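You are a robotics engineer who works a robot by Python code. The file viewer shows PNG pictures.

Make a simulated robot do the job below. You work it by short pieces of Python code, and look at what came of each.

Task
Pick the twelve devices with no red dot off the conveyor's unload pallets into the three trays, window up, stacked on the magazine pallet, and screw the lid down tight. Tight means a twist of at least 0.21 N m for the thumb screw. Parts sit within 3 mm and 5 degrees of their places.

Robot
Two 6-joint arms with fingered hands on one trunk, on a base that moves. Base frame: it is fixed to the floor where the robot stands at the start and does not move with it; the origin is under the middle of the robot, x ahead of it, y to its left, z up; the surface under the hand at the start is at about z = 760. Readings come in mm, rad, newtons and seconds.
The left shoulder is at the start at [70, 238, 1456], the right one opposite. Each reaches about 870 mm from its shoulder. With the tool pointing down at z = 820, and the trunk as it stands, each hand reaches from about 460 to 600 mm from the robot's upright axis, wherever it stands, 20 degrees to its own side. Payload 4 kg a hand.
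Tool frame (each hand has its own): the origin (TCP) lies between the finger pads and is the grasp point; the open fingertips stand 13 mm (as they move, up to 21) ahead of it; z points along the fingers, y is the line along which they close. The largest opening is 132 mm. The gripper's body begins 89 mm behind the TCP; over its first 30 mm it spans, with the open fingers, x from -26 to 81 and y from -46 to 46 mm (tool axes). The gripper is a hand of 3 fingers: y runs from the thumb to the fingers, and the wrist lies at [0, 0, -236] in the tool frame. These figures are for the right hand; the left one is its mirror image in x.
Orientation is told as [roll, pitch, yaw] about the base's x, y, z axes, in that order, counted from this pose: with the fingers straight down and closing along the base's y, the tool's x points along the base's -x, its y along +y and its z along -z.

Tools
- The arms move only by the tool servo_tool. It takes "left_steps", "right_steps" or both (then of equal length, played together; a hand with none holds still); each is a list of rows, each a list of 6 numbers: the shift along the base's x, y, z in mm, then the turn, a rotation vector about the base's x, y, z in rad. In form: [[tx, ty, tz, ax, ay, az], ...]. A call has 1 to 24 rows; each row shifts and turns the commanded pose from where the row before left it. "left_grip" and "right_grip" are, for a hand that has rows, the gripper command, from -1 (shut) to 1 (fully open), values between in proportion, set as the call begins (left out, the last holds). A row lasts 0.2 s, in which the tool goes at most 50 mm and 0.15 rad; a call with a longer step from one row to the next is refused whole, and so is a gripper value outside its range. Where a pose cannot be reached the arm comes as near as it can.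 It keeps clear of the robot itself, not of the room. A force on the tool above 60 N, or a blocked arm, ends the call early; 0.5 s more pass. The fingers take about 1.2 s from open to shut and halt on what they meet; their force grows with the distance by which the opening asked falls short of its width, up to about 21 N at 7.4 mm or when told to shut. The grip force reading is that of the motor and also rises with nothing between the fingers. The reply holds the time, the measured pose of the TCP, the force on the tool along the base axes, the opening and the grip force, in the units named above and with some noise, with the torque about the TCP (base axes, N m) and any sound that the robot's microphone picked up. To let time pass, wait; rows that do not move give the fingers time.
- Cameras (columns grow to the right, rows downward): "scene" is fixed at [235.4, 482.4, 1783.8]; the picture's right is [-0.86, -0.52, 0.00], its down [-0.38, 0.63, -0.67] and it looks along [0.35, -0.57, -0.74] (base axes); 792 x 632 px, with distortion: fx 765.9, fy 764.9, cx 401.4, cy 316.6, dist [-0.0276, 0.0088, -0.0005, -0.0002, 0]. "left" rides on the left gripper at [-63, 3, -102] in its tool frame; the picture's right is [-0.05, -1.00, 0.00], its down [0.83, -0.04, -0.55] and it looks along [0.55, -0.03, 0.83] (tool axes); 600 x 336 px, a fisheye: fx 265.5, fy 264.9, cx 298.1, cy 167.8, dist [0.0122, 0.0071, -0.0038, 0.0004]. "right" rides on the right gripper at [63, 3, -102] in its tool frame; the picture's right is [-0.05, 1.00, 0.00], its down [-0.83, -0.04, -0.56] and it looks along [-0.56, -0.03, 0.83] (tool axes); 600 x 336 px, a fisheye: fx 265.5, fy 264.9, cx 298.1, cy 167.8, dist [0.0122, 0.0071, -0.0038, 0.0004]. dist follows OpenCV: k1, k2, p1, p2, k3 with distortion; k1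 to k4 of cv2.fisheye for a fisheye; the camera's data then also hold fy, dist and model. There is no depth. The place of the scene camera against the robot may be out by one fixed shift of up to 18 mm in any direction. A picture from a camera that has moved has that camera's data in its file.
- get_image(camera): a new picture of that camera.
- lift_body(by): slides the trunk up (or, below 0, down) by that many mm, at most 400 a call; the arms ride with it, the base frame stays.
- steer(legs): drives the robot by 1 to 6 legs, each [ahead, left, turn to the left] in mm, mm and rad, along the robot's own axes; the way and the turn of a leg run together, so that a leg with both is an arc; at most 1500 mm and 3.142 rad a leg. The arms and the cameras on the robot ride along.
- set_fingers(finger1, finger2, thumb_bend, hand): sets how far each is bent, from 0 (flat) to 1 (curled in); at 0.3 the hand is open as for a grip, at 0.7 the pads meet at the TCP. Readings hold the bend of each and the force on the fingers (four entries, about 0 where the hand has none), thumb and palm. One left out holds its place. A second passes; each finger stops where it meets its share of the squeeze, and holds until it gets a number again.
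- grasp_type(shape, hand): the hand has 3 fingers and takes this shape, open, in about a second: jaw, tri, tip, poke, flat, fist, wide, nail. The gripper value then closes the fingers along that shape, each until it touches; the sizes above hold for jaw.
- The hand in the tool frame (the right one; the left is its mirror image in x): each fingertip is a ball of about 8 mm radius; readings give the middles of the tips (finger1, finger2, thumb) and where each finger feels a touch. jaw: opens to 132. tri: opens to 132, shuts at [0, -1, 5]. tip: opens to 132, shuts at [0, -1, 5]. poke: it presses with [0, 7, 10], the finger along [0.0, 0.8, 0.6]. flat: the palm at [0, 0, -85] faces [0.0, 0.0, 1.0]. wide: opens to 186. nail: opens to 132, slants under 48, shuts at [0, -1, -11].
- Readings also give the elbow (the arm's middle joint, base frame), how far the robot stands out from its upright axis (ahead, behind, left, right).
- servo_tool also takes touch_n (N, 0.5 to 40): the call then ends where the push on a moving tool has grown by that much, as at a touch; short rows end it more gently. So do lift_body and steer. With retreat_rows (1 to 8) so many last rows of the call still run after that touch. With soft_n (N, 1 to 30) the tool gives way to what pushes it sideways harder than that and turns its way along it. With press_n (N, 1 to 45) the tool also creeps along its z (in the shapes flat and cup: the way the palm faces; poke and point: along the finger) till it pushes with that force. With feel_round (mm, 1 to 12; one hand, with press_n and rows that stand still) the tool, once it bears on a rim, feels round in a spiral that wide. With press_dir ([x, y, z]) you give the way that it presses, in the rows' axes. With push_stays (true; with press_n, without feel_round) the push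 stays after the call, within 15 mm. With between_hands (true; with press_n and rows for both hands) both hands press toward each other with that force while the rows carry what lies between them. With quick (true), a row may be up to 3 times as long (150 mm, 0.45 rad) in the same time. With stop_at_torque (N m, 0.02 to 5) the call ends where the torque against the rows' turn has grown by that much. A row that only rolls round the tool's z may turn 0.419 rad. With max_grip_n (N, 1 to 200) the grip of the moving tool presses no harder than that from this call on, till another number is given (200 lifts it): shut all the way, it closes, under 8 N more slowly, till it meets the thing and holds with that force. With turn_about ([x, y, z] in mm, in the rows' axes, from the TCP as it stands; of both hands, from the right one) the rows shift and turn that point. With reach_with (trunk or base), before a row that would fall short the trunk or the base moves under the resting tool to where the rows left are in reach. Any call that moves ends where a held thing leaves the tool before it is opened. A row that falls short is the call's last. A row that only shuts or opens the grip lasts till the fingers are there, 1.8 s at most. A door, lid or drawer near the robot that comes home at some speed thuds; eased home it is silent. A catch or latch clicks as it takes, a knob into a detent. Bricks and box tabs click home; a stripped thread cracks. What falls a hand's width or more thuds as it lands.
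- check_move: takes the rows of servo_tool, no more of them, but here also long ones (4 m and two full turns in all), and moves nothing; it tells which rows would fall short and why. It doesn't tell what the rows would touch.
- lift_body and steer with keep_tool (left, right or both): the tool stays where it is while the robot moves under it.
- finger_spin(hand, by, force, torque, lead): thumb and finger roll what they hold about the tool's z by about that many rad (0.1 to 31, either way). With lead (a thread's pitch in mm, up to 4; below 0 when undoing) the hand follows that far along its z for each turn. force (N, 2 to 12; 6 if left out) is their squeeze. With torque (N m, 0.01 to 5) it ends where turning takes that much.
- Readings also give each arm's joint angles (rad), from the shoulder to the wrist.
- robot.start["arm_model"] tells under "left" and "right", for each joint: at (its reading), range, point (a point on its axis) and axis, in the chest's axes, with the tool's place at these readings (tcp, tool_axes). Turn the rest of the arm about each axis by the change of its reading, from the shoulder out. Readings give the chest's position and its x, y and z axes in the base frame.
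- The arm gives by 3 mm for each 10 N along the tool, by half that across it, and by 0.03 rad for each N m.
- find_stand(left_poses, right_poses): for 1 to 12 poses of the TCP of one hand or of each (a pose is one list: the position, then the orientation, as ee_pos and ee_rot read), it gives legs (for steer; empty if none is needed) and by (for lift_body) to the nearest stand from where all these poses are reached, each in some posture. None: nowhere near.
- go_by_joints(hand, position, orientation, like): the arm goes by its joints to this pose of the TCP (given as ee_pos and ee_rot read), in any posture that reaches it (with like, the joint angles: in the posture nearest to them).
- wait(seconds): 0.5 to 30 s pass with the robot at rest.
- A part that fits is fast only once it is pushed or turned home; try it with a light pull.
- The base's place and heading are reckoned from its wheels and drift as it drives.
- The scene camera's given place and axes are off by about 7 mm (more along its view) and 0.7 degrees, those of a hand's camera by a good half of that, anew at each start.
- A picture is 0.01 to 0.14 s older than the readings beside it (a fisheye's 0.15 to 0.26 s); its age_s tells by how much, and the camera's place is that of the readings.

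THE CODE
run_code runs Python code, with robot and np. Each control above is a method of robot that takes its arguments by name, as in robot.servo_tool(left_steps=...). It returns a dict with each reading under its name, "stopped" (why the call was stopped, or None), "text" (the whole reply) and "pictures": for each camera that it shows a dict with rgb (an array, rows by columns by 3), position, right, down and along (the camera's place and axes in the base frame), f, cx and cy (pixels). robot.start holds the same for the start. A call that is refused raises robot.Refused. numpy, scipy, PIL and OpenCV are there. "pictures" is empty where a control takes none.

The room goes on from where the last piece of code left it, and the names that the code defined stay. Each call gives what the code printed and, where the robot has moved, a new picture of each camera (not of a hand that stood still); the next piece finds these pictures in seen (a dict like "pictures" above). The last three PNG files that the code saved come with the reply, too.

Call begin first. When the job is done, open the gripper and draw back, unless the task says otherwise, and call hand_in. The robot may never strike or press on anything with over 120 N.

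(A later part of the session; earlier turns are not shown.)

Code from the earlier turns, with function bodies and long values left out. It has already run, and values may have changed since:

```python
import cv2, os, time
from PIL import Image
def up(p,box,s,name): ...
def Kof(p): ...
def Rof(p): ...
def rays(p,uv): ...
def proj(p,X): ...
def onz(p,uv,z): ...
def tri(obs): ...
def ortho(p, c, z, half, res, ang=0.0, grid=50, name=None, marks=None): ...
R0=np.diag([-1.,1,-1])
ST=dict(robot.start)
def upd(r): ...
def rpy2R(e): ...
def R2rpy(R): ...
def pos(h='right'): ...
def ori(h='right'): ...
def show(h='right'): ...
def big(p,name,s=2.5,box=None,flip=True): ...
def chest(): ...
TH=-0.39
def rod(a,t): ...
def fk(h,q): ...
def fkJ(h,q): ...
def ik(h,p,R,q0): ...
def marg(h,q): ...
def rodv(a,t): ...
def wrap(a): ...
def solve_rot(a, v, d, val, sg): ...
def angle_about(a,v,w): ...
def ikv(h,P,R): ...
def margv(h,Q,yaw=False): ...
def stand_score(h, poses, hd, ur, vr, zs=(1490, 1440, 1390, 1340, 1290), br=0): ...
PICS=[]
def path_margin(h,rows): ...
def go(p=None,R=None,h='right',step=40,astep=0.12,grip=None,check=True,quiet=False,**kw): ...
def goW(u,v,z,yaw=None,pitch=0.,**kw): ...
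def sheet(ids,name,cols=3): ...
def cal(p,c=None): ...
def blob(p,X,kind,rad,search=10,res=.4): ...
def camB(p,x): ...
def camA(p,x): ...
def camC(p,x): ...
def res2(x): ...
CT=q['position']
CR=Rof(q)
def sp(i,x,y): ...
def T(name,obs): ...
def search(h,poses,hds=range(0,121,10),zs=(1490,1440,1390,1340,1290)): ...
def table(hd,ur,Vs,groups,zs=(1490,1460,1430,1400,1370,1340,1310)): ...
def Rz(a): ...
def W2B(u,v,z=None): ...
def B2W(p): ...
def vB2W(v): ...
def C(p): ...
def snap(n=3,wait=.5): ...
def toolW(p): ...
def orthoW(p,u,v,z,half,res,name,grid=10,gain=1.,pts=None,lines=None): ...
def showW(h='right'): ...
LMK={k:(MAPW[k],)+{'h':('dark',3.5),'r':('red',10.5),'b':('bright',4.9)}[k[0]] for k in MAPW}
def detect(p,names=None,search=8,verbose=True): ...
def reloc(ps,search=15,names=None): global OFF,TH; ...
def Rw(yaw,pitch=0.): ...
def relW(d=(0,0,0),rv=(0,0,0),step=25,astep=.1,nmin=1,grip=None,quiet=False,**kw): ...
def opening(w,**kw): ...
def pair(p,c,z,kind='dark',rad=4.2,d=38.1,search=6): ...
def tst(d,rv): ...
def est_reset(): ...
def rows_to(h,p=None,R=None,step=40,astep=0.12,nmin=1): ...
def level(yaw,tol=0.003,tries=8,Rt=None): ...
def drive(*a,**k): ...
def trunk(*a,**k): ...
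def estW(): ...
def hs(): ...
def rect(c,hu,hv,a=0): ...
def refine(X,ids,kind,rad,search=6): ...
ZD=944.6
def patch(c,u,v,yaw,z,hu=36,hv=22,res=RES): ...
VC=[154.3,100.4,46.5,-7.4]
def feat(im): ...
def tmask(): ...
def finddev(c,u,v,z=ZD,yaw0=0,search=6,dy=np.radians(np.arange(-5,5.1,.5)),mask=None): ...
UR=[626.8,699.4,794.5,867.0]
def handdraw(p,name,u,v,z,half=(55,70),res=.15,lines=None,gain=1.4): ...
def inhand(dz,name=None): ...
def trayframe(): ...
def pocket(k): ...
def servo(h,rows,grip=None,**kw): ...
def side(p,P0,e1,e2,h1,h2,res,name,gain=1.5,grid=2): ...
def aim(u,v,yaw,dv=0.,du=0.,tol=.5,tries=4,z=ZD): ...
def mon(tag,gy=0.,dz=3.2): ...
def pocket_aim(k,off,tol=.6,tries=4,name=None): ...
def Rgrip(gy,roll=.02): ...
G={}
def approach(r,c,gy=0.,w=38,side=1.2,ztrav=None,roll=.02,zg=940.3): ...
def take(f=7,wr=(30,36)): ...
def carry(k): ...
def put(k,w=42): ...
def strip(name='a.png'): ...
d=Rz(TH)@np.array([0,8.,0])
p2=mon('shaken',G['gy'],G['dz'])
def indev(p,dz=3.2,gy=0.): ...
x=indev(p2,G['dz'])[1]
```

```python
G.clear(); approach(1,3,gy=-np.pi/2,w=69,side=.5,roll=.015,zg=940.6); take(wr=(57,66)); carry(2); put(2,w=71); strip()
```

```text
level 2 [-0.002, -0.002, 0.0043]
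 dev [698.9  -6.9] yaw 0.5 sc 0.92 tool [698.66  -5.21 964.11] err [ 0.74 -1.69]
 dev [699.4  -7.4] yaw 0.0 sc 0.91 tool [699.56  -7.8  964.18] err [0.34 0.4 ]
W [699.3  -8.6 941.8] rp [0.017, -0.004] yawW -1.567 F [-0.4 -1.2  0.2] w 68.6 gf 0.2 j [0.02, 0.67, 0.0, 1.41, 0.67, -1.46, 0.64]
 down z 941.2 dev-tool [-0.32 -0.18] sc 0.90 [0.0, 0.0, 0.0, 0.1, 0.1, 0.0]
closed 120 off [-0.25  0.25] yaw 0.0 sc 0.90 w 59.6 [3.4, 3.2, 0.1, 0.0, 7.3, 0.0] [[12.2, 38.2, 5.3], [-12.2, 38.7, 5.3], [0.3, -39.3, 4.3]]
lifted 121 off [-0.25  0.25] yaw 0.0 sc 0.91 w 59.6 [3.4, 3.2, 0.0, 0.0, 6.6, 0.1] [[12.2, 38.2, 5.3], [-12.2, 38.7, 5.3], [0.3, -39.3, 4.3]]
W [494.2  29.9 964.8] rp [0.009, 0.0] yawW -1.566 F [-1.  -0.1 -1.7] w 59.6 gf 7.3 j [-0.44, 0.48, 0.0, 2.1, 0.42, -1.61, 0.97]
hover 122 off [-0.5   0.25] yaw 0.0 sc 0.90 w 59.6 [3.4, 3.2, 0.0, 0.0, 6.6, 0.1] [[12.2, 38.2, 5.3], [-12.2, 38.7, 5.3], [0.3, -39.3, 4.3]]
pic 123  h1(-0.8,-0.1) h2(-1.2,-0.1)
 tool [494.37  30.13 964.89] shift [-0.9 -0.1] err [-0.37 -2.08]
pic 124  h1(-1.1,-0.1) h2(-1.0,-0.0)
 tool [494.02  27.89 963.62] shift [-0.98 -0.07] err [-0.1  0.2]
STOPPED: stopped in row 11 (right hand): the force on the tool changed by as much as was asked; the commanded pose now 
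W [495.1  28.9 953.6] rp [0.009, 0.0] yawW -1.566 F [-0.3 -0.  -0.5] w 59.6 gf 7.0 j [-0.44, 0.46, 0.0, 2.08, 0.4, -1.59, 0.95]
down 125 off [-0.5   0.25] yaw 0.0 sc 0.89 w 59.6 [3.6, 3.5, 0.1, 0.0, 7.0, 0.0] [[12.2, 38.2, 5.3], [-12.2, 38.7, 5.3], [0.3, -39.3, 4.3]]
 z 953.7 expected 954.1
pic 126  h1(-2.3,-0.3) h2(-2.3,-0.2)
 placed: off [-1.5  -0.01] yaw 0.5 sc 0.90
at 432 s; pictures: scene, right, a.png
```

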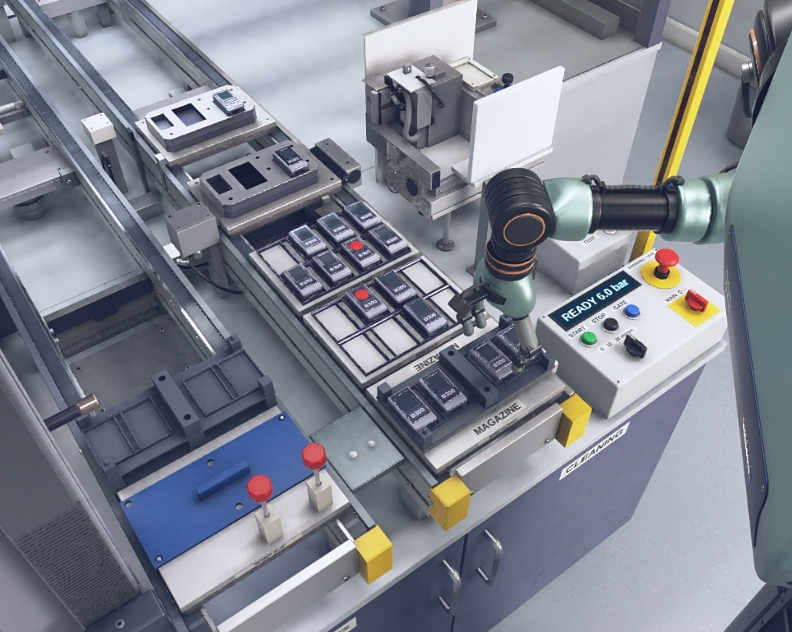

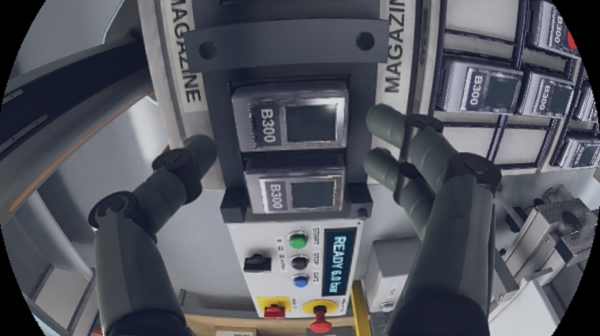

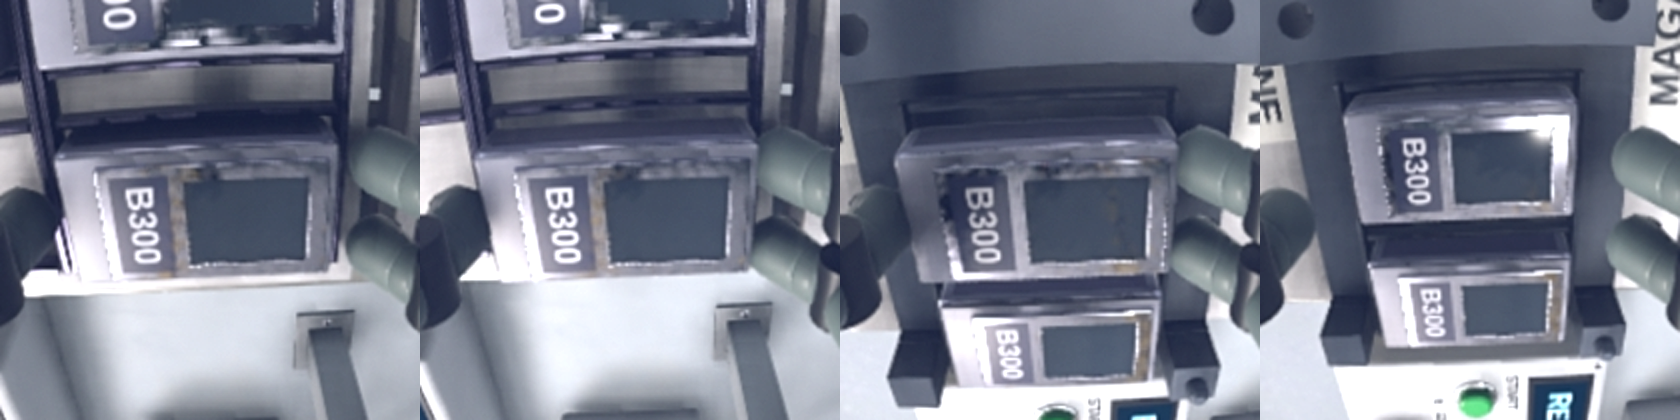

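```python
def regpic(p,names=('h1','h2')):
    # shift this picture's camera so that the named marks fall on the map
    det=detect(p,names,search=5,verbose=False); c=dict(C(p))
    if not det: return None
    sh=np.mean([X-LMK[n][0] for n,_,X in det],0); c['position']=c['position']-sh; return c
def audit(views=None):
    zt=LMK['h1'][0][2]
    if estW()[2]<zt+24: relW((0,0,zt+25-estW()[2]),quiet=True)
    upd(robot.grasp_type(shape='wide',hand='right')); ps=[]
    for u,v,y in views or [(500,74,0),(505,110,1.57),(505,60,-1.57),(530,74,-3.1)]:
        try: goW(u,v,zt+22,y,quiet=True); ps.append(snap())
        except RuntimeError as e: print(e)
    cs=[regpic(p) for p in ps]
    for k in range(4):
        P=pocket(k); obs=[]; ya=[]
        for c in cs:
            if c is None: continue
            uv=proj(c,[[P[0]+a,P[1]+b,zt-3] for a in(-20,25) for b in(-12,12)])
            if (uv[:,1]<2).any() or (uv[:,1]>333).any(): continue
            x,sc=finddev(c,*P,zt-3)
            if sc>.45: obs.append((c,proj(c,[x[0],x[1],zt-3]))); ya.append(np.degrees(x[2]))
        if len(obs)>=2:
            X,e=tri(obs); print('pocket',k,'off',X[:2]-P,'top below bar %.1f'%(zt-X[2]),'yaws',np.round(ya,1),'res',np.round(np.linalg.norm(e,axis=1),1))
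        else: print('pocket',k,'too few views',len(obs))
    m=trayframe()[0]
    ims=[orthoW(c,m[0],m[1],zt-3,(62,128),.25,None,grid=0,gain=1.4,lines=[rect(pocket(k),31,17) for k in range(4)]) for c in (cs[0],cs[-1]) if c is not None]
    Image.fromarray(np.vstack(ims)).save('a.png'); return ps
ps=audit()
```

```text
pocket 0 off [0.09 0.7 ] top below bar 2.8 yaws [-0.5 -1.  -0.5] res [0.3 0.1 0.1]
pocket 1 off [ 0.57 -0.74] top below bar 2.8 yaws [-0.5 -1.  -1.5] res [0.4 0.2 0.1]
pocket 2 off [ 0.72 -0.07] top below bar 2.8 yaws [0. 0. 0.] res [0.2 0.1 0.2]
pocket 3 off [1.03 0.21] top below bar 2.7 yaws [0.5 1.  0. ] res [0.7 0.3 0.3]
at 451 s; pictures: scene, right, a.png
```

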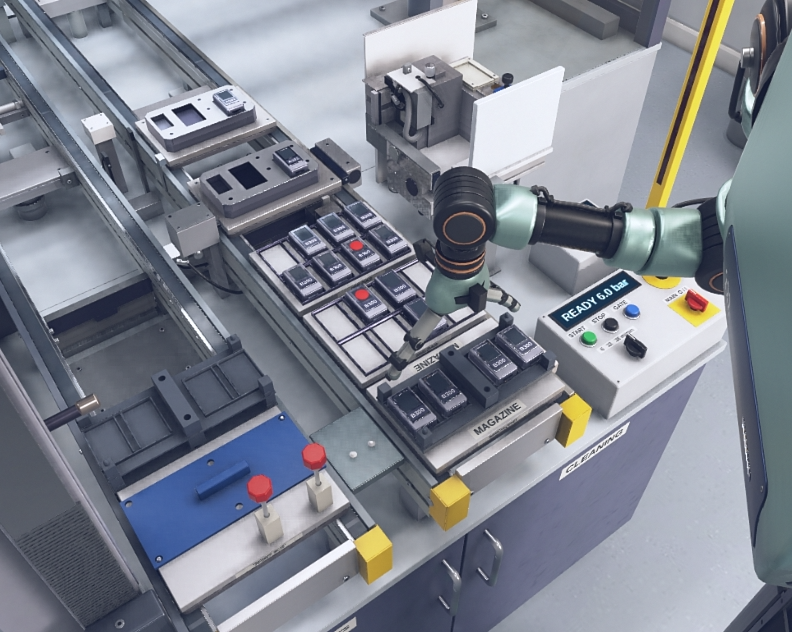

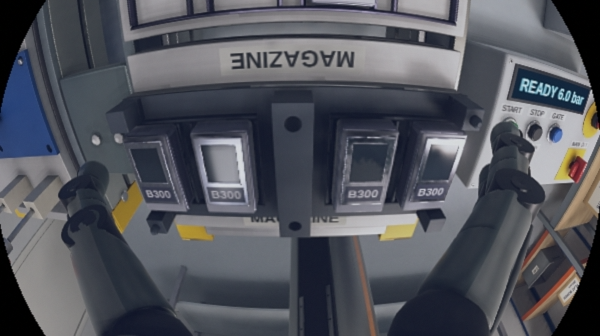

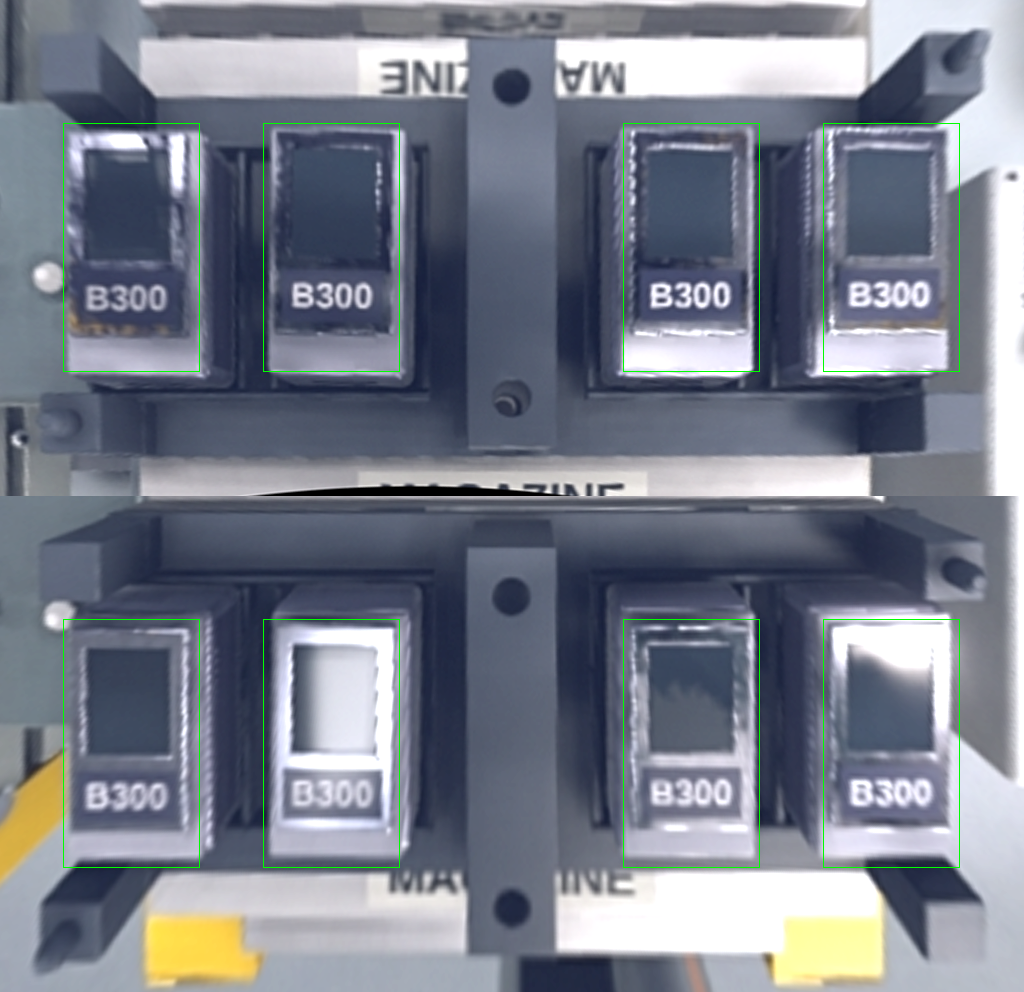

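```python
def restand(v,u=58,hd=42):
    zt=LMK['h1'][0][2]; z=max(1005,zt+30)
    goW(590,100 if v>100 else 140,z,0,quiet=True); drive(u,v,np.radians(hd))
    if ST['right_shape']!='wide': upd(robot.grasp_type(shape='wide',hand='right'))
    ps=[]
    for a,b,y in [(570,110,1.3),(520,85,0.),(590,80,-1.4)]:
        goW(a,b,max(990,zt+22),y,quiet=True); ps.append(snap(n=2))
    reloc(ps,search=10)
def tray_approach(ztop,zc):
    upd(robot.grasp_type(shape='jaw',hand='right')); opening(36)
    goW(640,200,1020,0,quiet=True); trunk(1460); goW(675,415.4,1020,None,quiet=True); goW(675,415.4,ztop+22,None); trunk(zc)
    goW(675,415.4,ztop+20,0,quiet=True); level(0,tol=.0035)
    for i in range(4):
        p=snap(n=2); m,yaw,t,R=pair(p,(675,415.4),ztop); e=np.r_[m[0]-t[0],m[1]+.4-t[1]]
        if np.abs(e).max()<.7 or i==3: break
        relW((*(e*.8),0),quiet=True)
    relW((*(e*.5),ztop-4-(t[2]+estW()[2])/2),step=4,touch_n=4); p=snap(n=2); m,yaw,t,R=pair(p,(675,415.4),ztop)
    G.clear(); G['dz']=ztop-t[2]
def tray_take():
    servo('right',[[0]*6],grip=-1,max_grip_n=20); showW(); relW((0,0,6),step=2,quiet=True); relW((0,0,16),step=4); p=snap(); hs()
    t,R=toolW(p); m,yaw,t,R=pair(p,t,t[2]+G['dz']); G.update(off=(m-t)[:2],dyaw=yaw-R2rpy(R)[2]); print(G)
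    orthoW(C(p),t[0],t[1],t[2]+G['dz'],(70,135),0.2,'a.png',gain=1.7,lines=[rect(m,52,114.7,yaw)])
restand(142); tray_approach(976.5,1420); tray_take()
```

```text
base [ 62.97 140.04] 42.25495726864616 None
W [ 588.7  173.5 1006.5] rp [-0.007, -0.003] yawW -0.006 F [ 0.4  0.3 -0.1] w 185.5 gf 0.0 j [-0.01, 0.38, 0.0, 1.87, 0.4, -1.84, -0.71]
  (pose off by [-0.48 -4.69 -0.39] [ 0.  0. -0.] )
pic 131  r1(0.5,-0.1) r2(0.5,0.0) b2(-0.1,-0.1) h1(-0.9,-1.3) h2(-0.8,-1.1)
pic 132  r1(-0.5,0.5) r2(-1.0,0.3) b1(-0.2,-0.1) b2(-0.4,-0.2) h1(-1.2,-0.5)
pic 133  r1(0.4,-0.2) h1(-1.0,-1.1) h2(-0.8,-0.8)
reloc [-0.57 -0.53  0.43  2.06] rms 0.55 13
trunk 1461.9 None
W [ 639.   200.  1020.5] rp [0.005, -0.001] yawW -0.003 F [ 0.6  0.  -0.1] w 35.3 gf 0.0 j [0.2, 0.37, 0.0, 1.74, 0.39, -1.92, -0.77]
W [675.  415.3 996.9] rp [-0.003, -0.001] yawW -0.002 F [0.5 0.9 0.2] w 35.6 gf 0.0 j [0.79, -0.05, 0.0, 0.8, -0.04, -1.59, -0.8]
trunk 1421.7 None
W [674.5 417.  997.8] rp [-0.003, -0.001] yawW -0.002 F [ 0.3 -0.6 -0.2] w 35.6 gf 0.1 j [0.79, -0.05, 0.0, 0.94, -0.04, -1.72, -0.8]
level 0 [-0.003, -0.001, -0.0016]
pair [675.67 416.2  976.5 ] dist 75.83 yaw -0.0015 score 39 46 r 4.5 4.6 | tool [675.57 415.21 996.21] [-0.0022, -0.0015, -0.0013]
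pair [675.62 415.53 976.5 ] dist 75.67 yaw -0.0016 score 44 53 r 4.6 4.6 | tool [676.15 416.28 996.3 ] [-0.0026, -0.0013, -0.002]
W [674.9 416.7 970.4] rp [-0.004, -0.001] yawW -0.002 F [-0.1 -0.   0.1] w 35.6 gf 0.1 j [0.79, -0.05, 0.0, 0.86, -0.04, -1.64, -0.8]
pair [674.6  416.37 976.5 ] dist 75.10 yaw -0.0025 score 40 49 r 4.5 4.6 | tool [674.87 417.36 971.  ] [-0.0024, -0.0013, -0.0019]
W [675.1 416.7 970.3] rp [-0.003, -0.001] yawW -0.002 F [ 0.6 -0.1  0.9] w 17.7 gf 20.5 j [0.78, -0.05, 0.0, 0.86, -0.04, -1.64, -0.8]
W [675.8 416.6 994.1] rp [-0.003, -0.003] yawW -0.002 F [ 0.1  0.7 -1.4] w 17.7 gf 19.9 j [0.78, -0.05, 0.0, 0.93, -0.04, -1.71, -0.8]
   tips [[11.7, 16.5, 4.8], [-12.7, 17.8, 5.6], [-0.5, -16.5, 4.2]] ff [9.0, 8.7, 0.1, 0.0, 17.7, 0.0] T [ 0.01 -0.02  0.  ]
pair [675.06 416.44 999.25] dist 75.59 yaw -0.0010 score 40 48 r 4.5 4.6 | tool [674.94 416.29 993.76] [-0.0026, -0.0006, -0.0022]
{'dz': np.float64(5.498373917077515), 'off': array([0.12, 0.14]), 'dyaw': np.float64(0.0012504574271481265)}
at 488 s; pictures: scene, right, left, a.png
```

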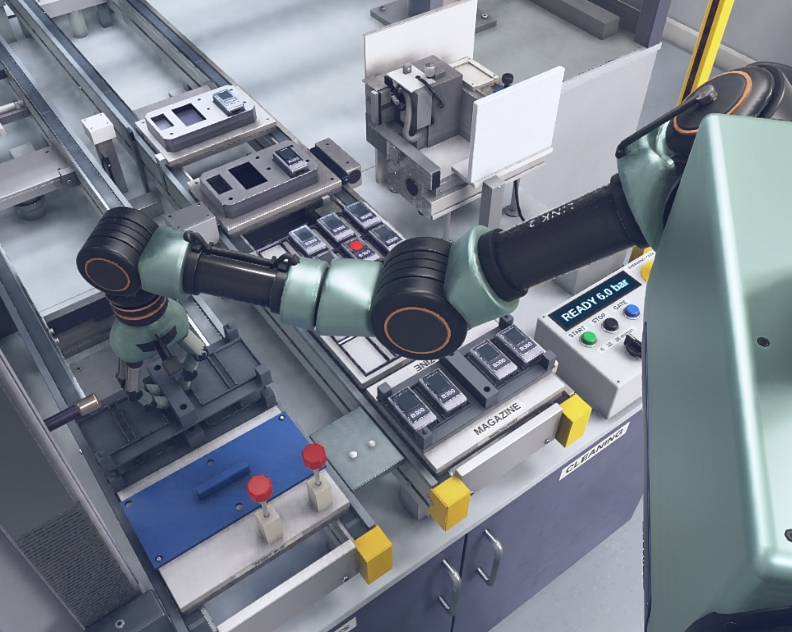

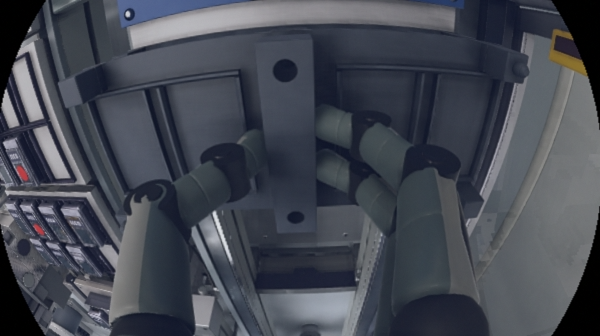

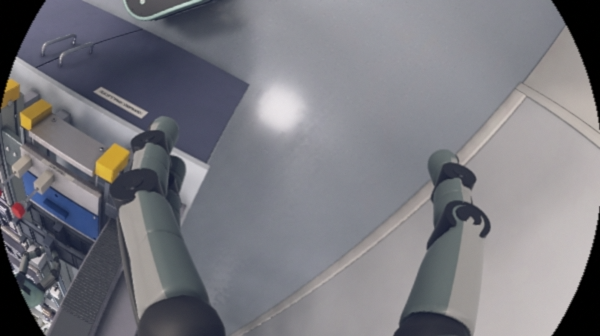

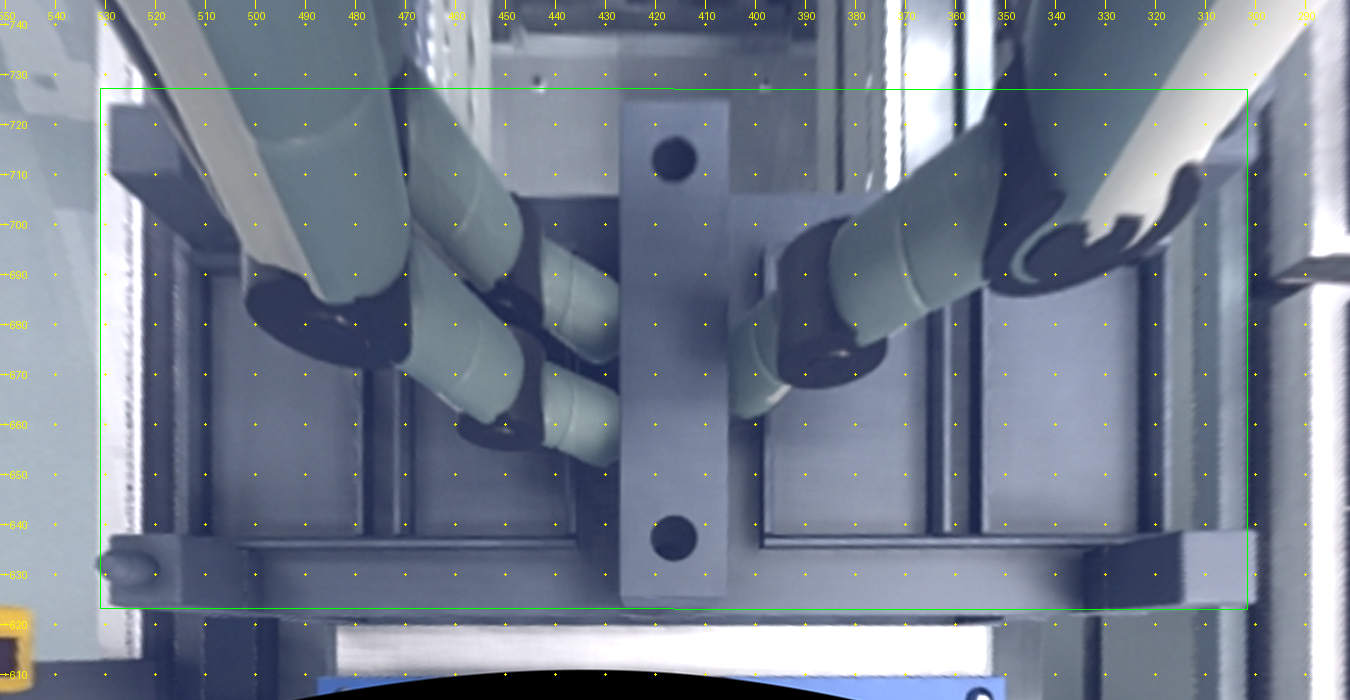

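```python
FIX=('r1','r2','b1','b2')
def tray_hover(tgt,zt,roll=.012):
    Rg=Rz(-G['dyaw'])@rod(np.array([1.,0,0]),roll)@R0; zseat=zt+26-G['dz']; zh=zseat+14
    if estW()[2]<1003: relW((0,0,1003-estW()[2]),step=8,quiet=True)
    goW(670,300,1003,None,step=16,quiet=True); trunk(1488)
    goW(640,140,max(1005,zh+8),None,step=16,quiet=True); goW(540,85,zh+8,None,step=16,quiet=True)
    go(W2B(tgt[0]-G['off'][0],tgt[1]-G['off'][1],zh),Rz(TH)@Rg,step=12); level(0,Rt=Rg,tol=.003)
    return tray_aim(tgt)
def tray_aim(tgt):
    for i in range(5):
        p=snap(n=2); det=[d for d in detect(p,FIX,search=5) if np.linalg.norm((d[2]-LMK[d[0]][0])[:2])<2.6]
        sh=np.sum([(X-LMK[n][0])[:2] for n,_,X in det]+[[0,0]],0)/(len(det)+.3)
        t,R=toolW(p); m,yaw,t,R=pair(p,t,t[2]+G['dz']); e=np.array(tgt)+sh-m[:2]; print(' shift',sh,'err',e)
        if np.abs(e).max()<.5 or i==4: break
        relW((*(e*.75),0),quiet=True)
    G['e']=e; orthoW(C(p),t[0],t[1],t[2]+G['dz'],(70,135),0.2,'a.png',gain=1.7,lines=[rect(m,51,114.7,yaw)]); return p
ps_audit1=ps
for p_ in ps_audit1: detect(p_,search=4)
p=tray_hover((493.8,73.2),960.4)
```

```text
pic 127  r1(1.5,-0.3) r2(1.5,-0.7) b1(1.2,-0.3) b2(0.9,-0.3) h1(-0.0,-1.1)
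pic 128  r1(1.2,-0.2) b1(1.0,1.0) b2(1.2,0.0) h1(0.3,-1.3) h2(0.1,-1.0)
pic 129  r1(0.1,0.3) r2(0.3,0.5) h1(-1.5,-1.0) h2(-2.0,-0.9)
pic 130  b1(0.4,0.0) b2(-0.0,-0.4) h1(-0.5,-1.1) h2(-0.5,-0.8)
trunk 1482.2 None
W [ 669.8  299.9 1001.2] rp [-0.003, -0.001] yawW -0.002 F [ 0.5  0.  -1.3] w 17.6 gf 19.3 j [0.46, 0.12, 0.0, 1.3, 0.11, -1.76, -0.87]
W [492.8  71.3 995.1] rp [0.019, 0.001] yawW -0.005 F [ 0.1 -0.4 -1.7] w 18.0 gf 19.9 j [-0.56, 0.78, 0.0, 2.22, 0.65, -1.5, -0.4]
level 3 [-0.002, 0.001, 0.0027]
pic 138  r1(2.6,0.5) r2(2.7,-0.0)
pair [ 493.44   71.48 1000.85] dist 75.35 yaw 0.0050 score 52 23 r 4.5 4.4 | tool [493.13  72.13 995.35] [0.0103, -0.0005, 0.0013]
 shift [0. 0.] err [0.36 1.72]
pic 139  r1(1.8,0.9) r2(1.4,0.6)
pair [ 493.48   74.11 1001.21] dist 75.21 yaw 0.0049 score 55 24 r 4.5 4.3 | tool [493.08  74.76 995.71] [0.0103, -0.0015, 0.0012]
 shift [1.37 0.63] err [ 1.69 -0.28]
pic 140  r1(3.2,0.5) r2(3.1,-0.3)
pair [ 494.84   73.43 1001.95] dist 75.39 yaw 0.0029 score 52 24 r 4.5 4.5 | tool [494.56  74.03 996.45] [0.0105, -0.0005, 0.0004]
 shift [0. 0.] err [-1.04 -0.23]
pic 141  r1(2.7,0.7) r2(2.9,0.3)
pair [ 494.32   72.93 1001.57] dist 75.36 yaw 0.0046 score 52 24 r 4.5 4.4 | tool [494.02  73.55 996.07] [0.0094, -0.0008, 0.0018]
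 shift [0. 0.] err [-0.52  0.27]
pic 142  r1(2.6,0.7) r2(2.8,0.3)
pair [ 494.42   72.98 1001.58] dist 75.38 yaw 0.0048 score 53 24 r 4.5 4.4 | tool [494.12  73.59 996.08] [0.0094, -0.0009, 0.0018]
 shift [0. 0.] err [-0.62  0.22]
at 506 s; pictures: scene, right, left, a.png
```

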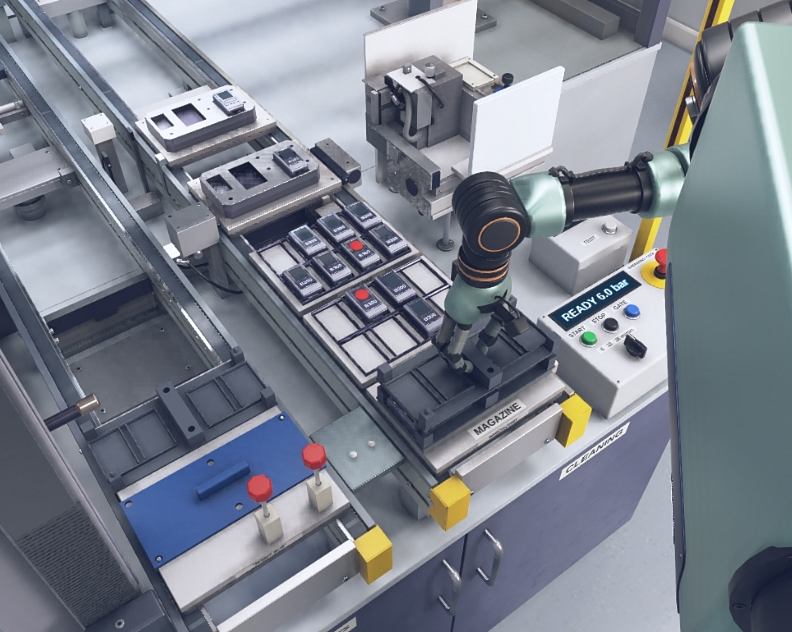

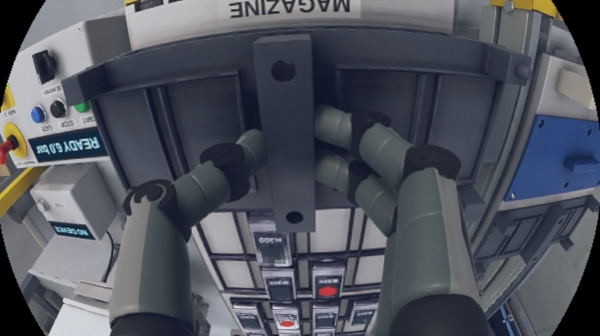

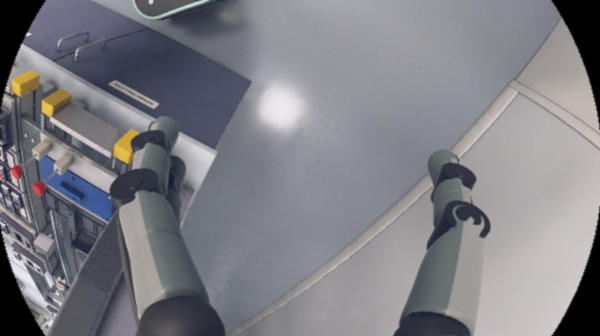

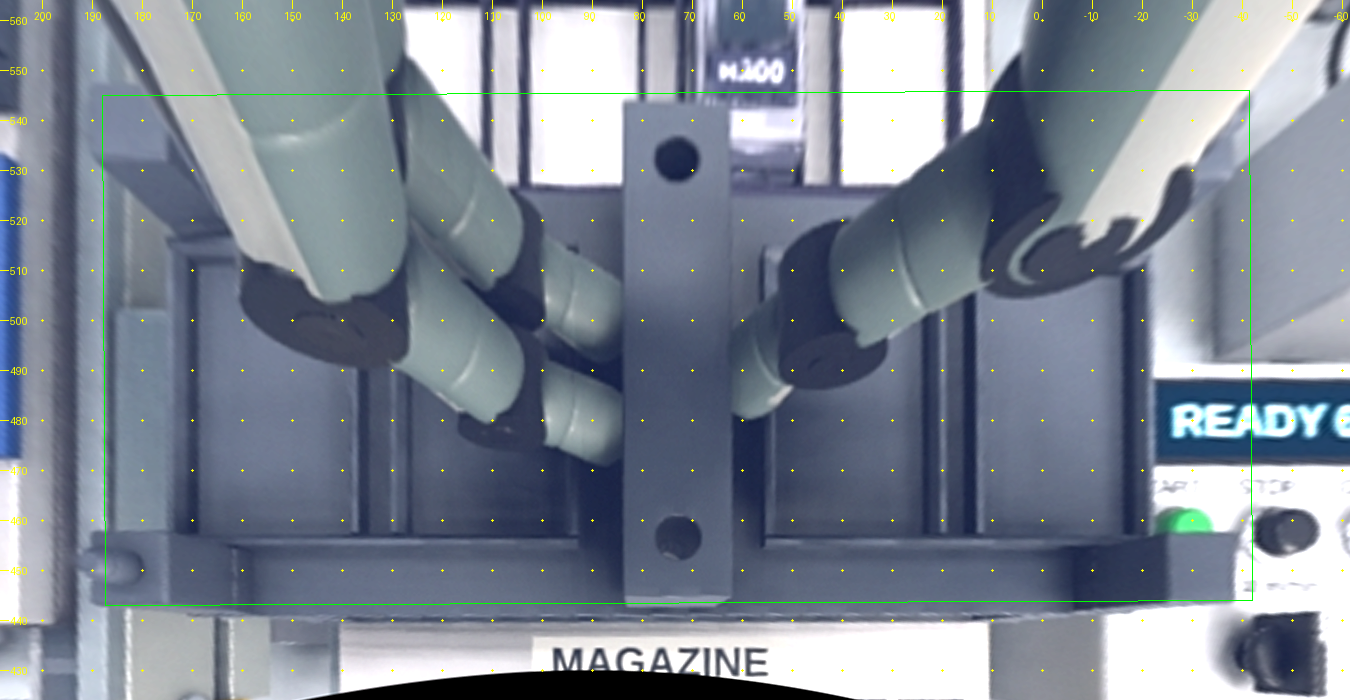

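```python
ZPAL=924.4
def regto(p,marks):
    c=dict(C(p)); sh=np.mean([blob(c,np.array(X),'dark',r,4)[3]-X for X,r in marks],0); c['position']=c['position']-sh; return c,sh
MH=[(np.array([532.39,73.58,934.2]),3.5),(np.array([456.07,73.62,934.2]),3.5)]
refs=[regto(PICS[i],MH) for i in (31,32,12,18)]; print([r[1] for r in refs])
LAB=dict(c=(433,74),half=(5,46))
def lab_patch(c,m=0): 
    g=ortho(c,LAB['c'],ZPAL,(LAB['half'][0]+m,LAB['half'][1]+m),.2,0).astype(np.float32).mean(2); return g
LT=lab_patch(refs[3][0])
def labshift(c,m=3):
    R_=cv2.matchTemplate(lab_patch(c,m),LT,cv2.TM_CCOEFF_NORMED); i,j=np.unravel_index(R_.argmax(),R_.shape); return np.array([m-i*.2,m-j*.2]),R_[i,j]
for c,_ in refs: print(labshift(c))
for i in (59,60,127,140,141,142): print(i,labshift(C(i)))
Image.fromarray(np.vstack([lab_patch(c,8) for c in (refs[3][0],refs[1][0],C(142),C(127))]).astype(np.uint8)).resize((1080,1040)).save('b.png')
```

```text
[array([0.28, 0.48, 0.  ]), array([0.06, 0.6 , 0.  ]), array([-0.25, -0.07,  0.  ]), array([-0.22,  2.48,  0.  ])]
(array([-3. ,  1.8]), np.float32(0.66112906))
(array([-3. ,  1.6]), np.float32(0.5802084))
(array([-2., -3.]), np.float32(0.28238413))
(array([0., 0.]), np.float32(1.0))
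59 (array([-3. ,  2.8]), np.float32(0.44368264))
60 (array([-3. ,  2.2]), np.float32(0.54495984))
127 (array([-1. ,  1.4]), np.float32(0.93648773))
140 (array([0.6, 2.4]), np.float32(0.34251976))
141 (array([0.8, 2.4]), np.float32(0.35798907))
142 (array([0.8, 2.4]), np.float32(0.3535793))
at 506 s; pictures: b.png
```

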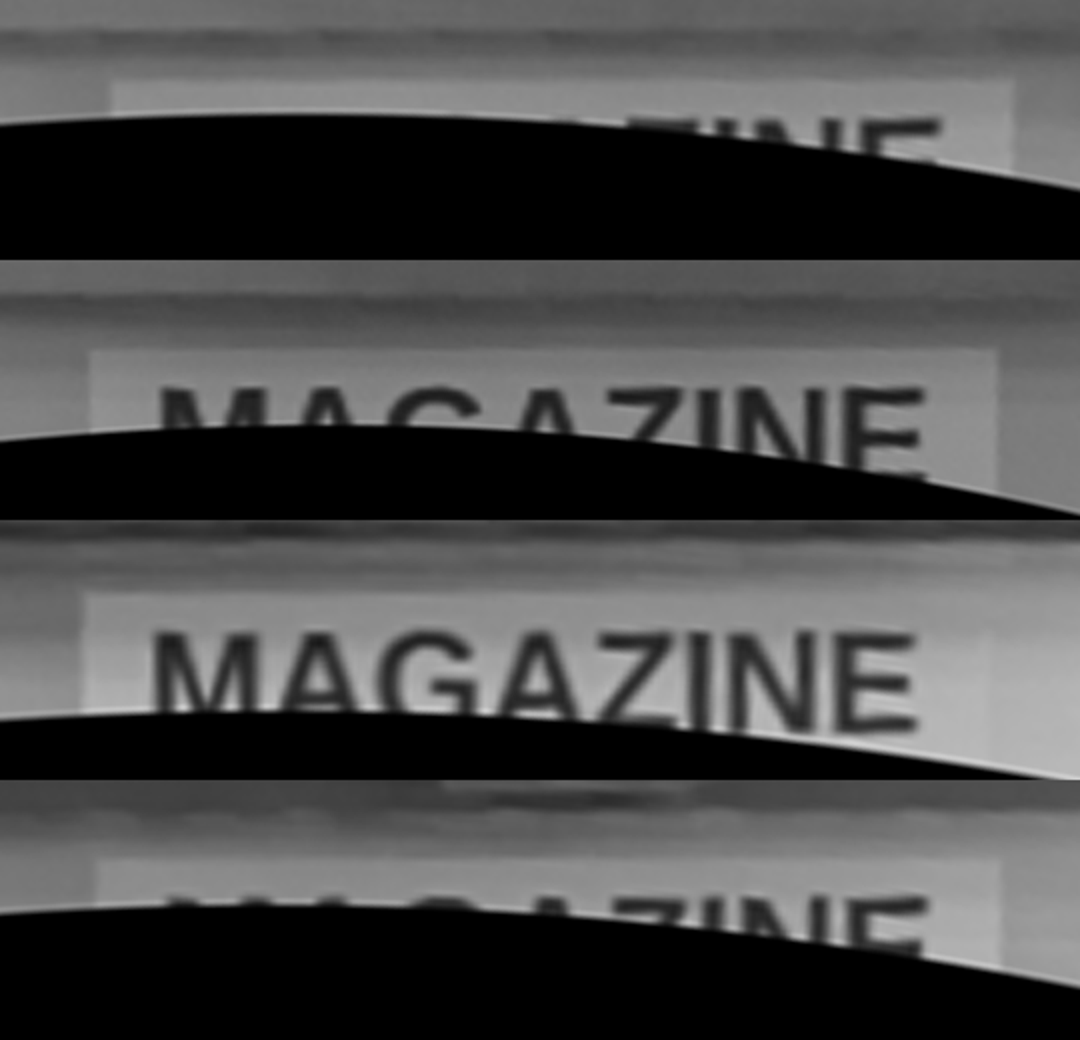

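```python
LAB=dict(c=(434.8,73.6),half=(4.2,48)); LT=lab_patch(refs[1][0])
for i in (31,59,60,140,141,142): print(i,labshift(C(i)))
def tray_roll(p,m,z):
    # in-world roll from the outer edges of the two near posts
    g=ortho(C(p),(m[0]-44,m[1]),z,(2,130),.2,0).astype(float).mean(2).mean(0); V=m[1]+130-(np.arange(len(g))+.5)*.2
    d=np.abs(np.gradient(cv2.GaussianBlur(g[None],(0,0),2)[0])); sel=np.abs(V-(m[1]-114.5))<5; vr=V[sel][d[sel].argmax()]
    c=C(p)['position']; h=c[2]-z; dz=h*(1-(c[1]-(m[1]-114.5))/(c[1]-vr)); return -dz/114.5
def tray_aim(tgt,tol=.5):
    for i in range(5):
        p=snap(n=2); sh,sc=labshift(C(p))
        if sc<.6: raise RuntimeError('label not seen %.2f'%sc)
        t,R=toolW(p); m,yaw,t,R=pair(p,t,t[2]+G['dz']); e=np.array(tgt)+sh-m[:2]; print(' shift',sh,'sc %.2f'%sc,'err',e,'roll %.3f'%tray_roll(p,m,m[2]))
        if np.abs(e).max()<tol or i==4: break
        relW((*(e*.75),0),quiet=True)
    G['e']=e; orthoW(C(p),t[0],t[1],t[2]+G['dz'],(70,135),0.2,'a.png',gain=1.7,lines=[rect(m,51,114.7,yaw)]); return p
Rg=Rz(-.003)@rod(np.array([1.,0,0]),-.012)@R0
go(None,Rz(TH)@Rg); level(0,Rt=Rg,tol=.003)
p=tray_aim((493.8,73.2))
```

```text
31 (array([0.4, 0.4]), np.float32(0.99018306))
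59 (array([0.2, 1.2]), np.float32(0.9691962))
60 (array([0.8, 0.4]), np.float32(0.9738811))
140 (array([1.6, 0.8]), np.float32(0.9407376))
141 (array([1.6, 0.8]), np.float32(0.94044703))
142 (array([1.6, 0.8]), np.float32(0.9391388))
W [492.3  73.7 996.3] rp [-0.011, 0.005] yawW 0.001 F [-0.9 -0.2 -1.2] w 18.0 gf 20.0 j [-0.52, 0.71, 0.0, 2.21, 0.61, -1.58, -0.43]
level 7 [0.002, 0.002, -0.0026]
pair [ 492.79   73.2  1000.49] dist 75.19 yaw -0.0009 score 52 25 r 4.5 4.4 | tool [492.49  73.74 995.  ] [-0.0108, 0.0008, -0.0041]
 shift [0.2 0.6] sc 0.93 err [1.21 0.6 ] roll 0.003
pair [ 493.91   74.32 1001.69] dist 75.34 yaw -0.0006 score 54 25 r 4.5 4.4 | tool [493.61  74.84 996.19] [-0.011, -0.0017, -0.0029]
 shift [1.  0.6] sc 0.94 err [ 0.89 -0.52] roll 0.003
pair [ 494.52   74.18 1001.39] dist 75.41 yaw -0.0022 score 55 25 r 4.5 4.5 | tool [494.32  74.67 995.9 ] [-0.0096, 0.0006, -0.0036]
 shift [0.6 1. ] sc 0.94 err [-0.12  0.02] roll 0.003
at 513 s; pictures: scene, a.png
```

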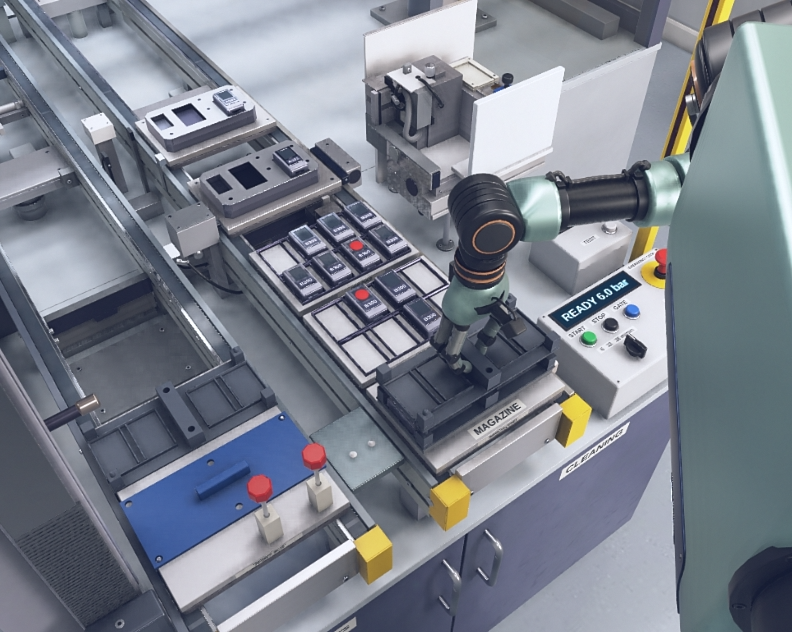

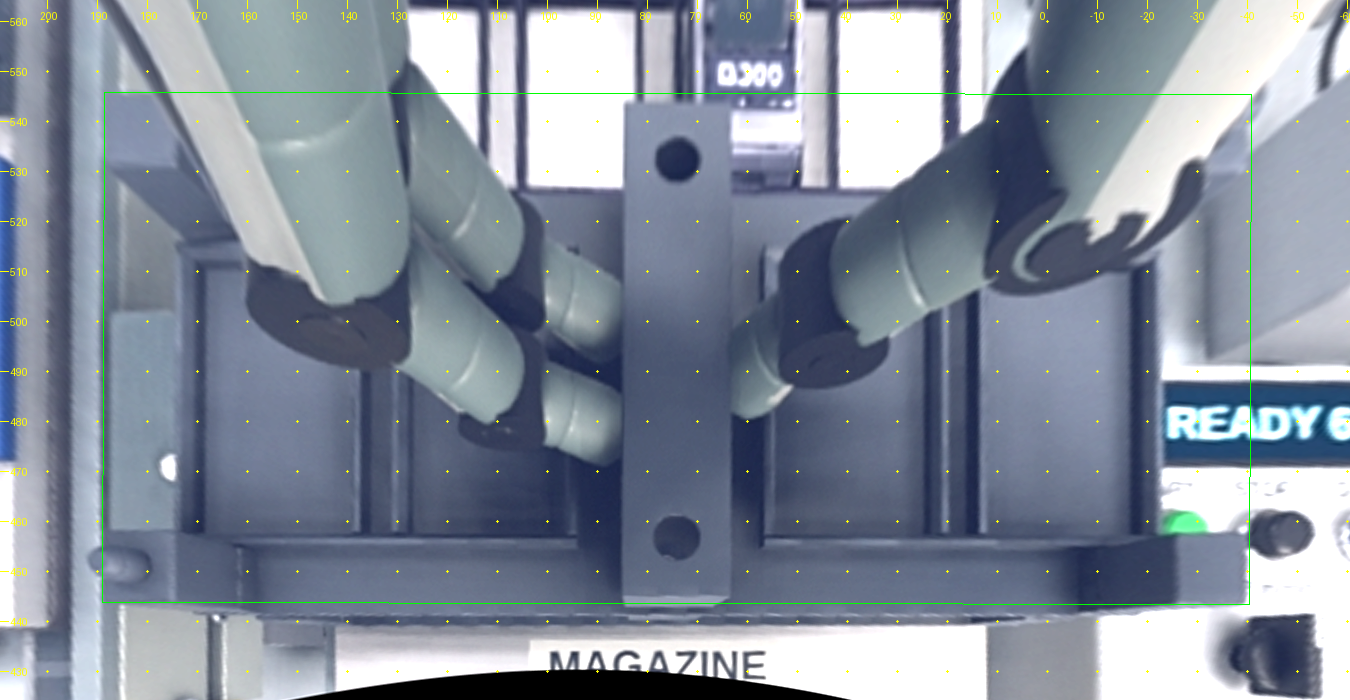

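```python
r=relW((-.4,0,-18),step=1.2,touch_n=4); hs(); p=snap(); t,R=toolW(p); print(labshift(C(p)))
m,yaw,t,R=pair(p,t,986.4); print(tray_roll(p,m,986.4))
orthoW(C(p),t[0],t[1],986.4,(70,135),0.2,'a.png',gain=1.7,lines=[rect(m,51,114.7,yaw)]);
```

```text
STOPPED: stopped in row 16 (right hand): the force on the tool changed by as much as was asked; the commanded pose now 
W [494.7  73.8 981.4] rp [-0.011, -0.002] yawW -0.005 F [ 0.5 -0.4 -0.4] w 17.0 gf 19.9 j [-0.51, 0.66, 0.0, 2.17, 0.56, -1.57, -0.48]
   tips [[12.3, 17.7, 4.6], [-12.1, 17.5, 4.7], [-0.5, -16.5, 4.2]] ff [9.1, 9.1, 0.0, 0.1, 18.4, 0.0] T [ 0.05 -0.04 -0.02]
(array([1. , 0.4]), np.float32(0.95906645))
pair [495.18  73.99 986.4 ] dist 75.17 yaw -0.0005 score 54 20 r 4.6 4.1 | tool [494.43  74.22 981.27] [-0.0104, -0.0001, -0.0037]
0.0014359483128957848
at 517 s; pictures: scene, right, a.png
```

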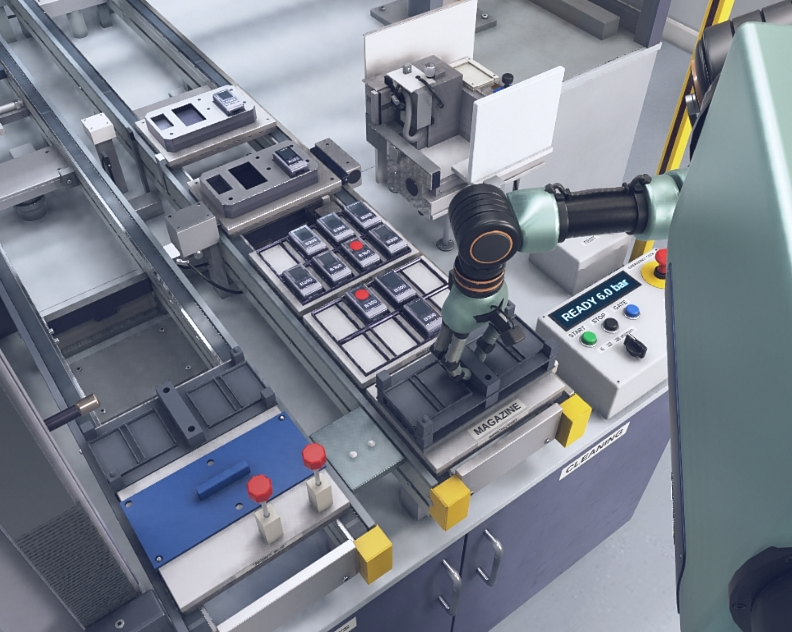

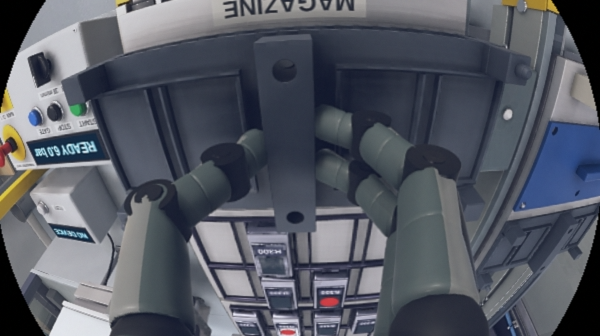

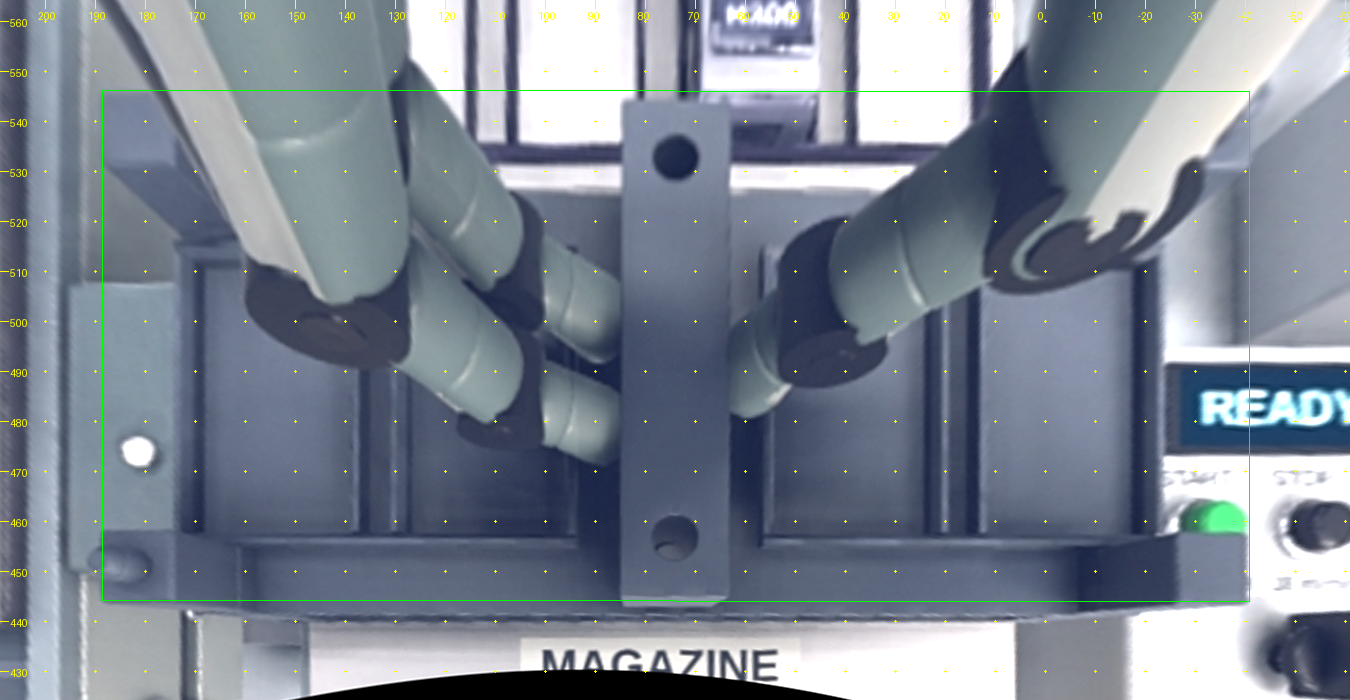

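```python
opening(34); relW((0,0,35),step=12)
def restand(v,u=58,hd=42):
    zt=LMK['h1'][0][2]; z=max(1005,zt+26)
    goW(570,100 if v>100 else 140,z,0,quiet=True); drive(u,v,np.radians(hd))
    if ST['right_shape']!='wide': upd(robot.grasp_type(shape='wide',hand='right'))
    ps=[]
    for a,b,y in [(570,110,1.3),(540,90,0.4),(620,90,-1.4),(590,120,-2.6)]:
        goW(a,b,max(990,zt+22),y,quiet=True); ps.append(snap(n=2))
    reloc(ps,search=10,names=FIX); return ps
def measure_tray(ps,zt):
    ids=[p['id'] for p in ps]
    a=refine((532.3,73.6,zt),ids,'dark',4.5); b=refine((456,73.6,zt),ids,'dark',4.5)
    LMK['h1']=(a,'dark',4.5); LMK['h2']=(b,'dark',4.5)
def peek(name='a.png'):
    zt=LMK['h1'][0][2]; ims=[]; ps=[]
    for u,y in((456.1,1.571),(532.4,1.571)):
        o=Rw(y)@CT; goW(u-o[0],73.6-o[1],zt+20,y,quiet=True); p=snap(n=5); ps.append(p); c=C(p); print(c['position'])
        ims.append(orthoW(c,u,73.6,zt,9,.04,None,grid=0,gain=2.5))
    Image.fromarray(np.hstack(ims)).save(name); return ps
for k,u in(('h1',532.4),('h2',456.1)): LMK[k]=(np.array([u,73.6,986.4]),'dark',4.5)
ps=restand(75); ps+=peek(); measure_tray(ps,986.4)
```

```text
W [ 494.5   73.3 1015.7] rp [-0.009, 0.0] yawW -0.004 F [ 0.1 -0.5 -0.3] w 33.6 gf 0.0 j [-0.52, 0.8, 0.0, 2.27, 0.67, -1.59, -0.35]
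base [57.53 76.21] 41.85048001325134 None
W [ 565.3   69.1 1010.8] rp [0.002, -0.001] yawW 0.003 F [-0.4 -0.6 -0.5] w 33.6 gf 0.0 j [-0.13, 0.5, 0.0, 1.98, 0.51, -1.81, -0.64]
  (pose off by [0.98 3.6  1.98] [ 0.   -0.01 -0.  ] )
pic 147  r1(0.3,0.7) r2(-0.8,1.0) b2(1.6,0.8)
pic 148  r1(1.4,0.4) r2(1.2,0.1) b2(1.2,0.6)
pic 149  r1(1.2,-0.4)
pic 150  b2(1.6,-0.6)
reloc [ 1.11  0.34 -0.15 -0.59] rms 0.45 8
NOT MOVED: right hand would fall short: row 1 (row 1: joint 6 at its end (1 is at the shoulder); short by 55.0 mm and 0.925 rad; another posture of the arm reaches the last pose; with reach_with the robot looks for a place from which the rows are in reach)
Traceback (most recent call last):
  File "code60", line 22, in <module>
    ps=restand(75); ps+=peek(); measure_tray(ps,986.4)
                        ~~~~^^
  File "code60", line 18, in peek
    o=Rw(y)@CT; goW(u-o[0],73.6-o[1],zt+20,y,quiet=True); p=snap(n=5); ps.append(p); c=C(p); print(c['position'])
                ~~~^^^^^^^^^^^^^^^^^^^^^^^^^^^^^^^^^^^^^
  File "code12", line 32, in goW
    return go(W2B(u,v,z),R,**kw)
  File "code12", line 26, in go
    print('NOT MOVED:',t.split('\n')[0]); raise RuntimeError('reach')
                                          ^^^^^^^^^^^^^^^^^^^^^^^^^^^
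RuntimeError: reach
at 537 s; pictures: scene, right, left
```

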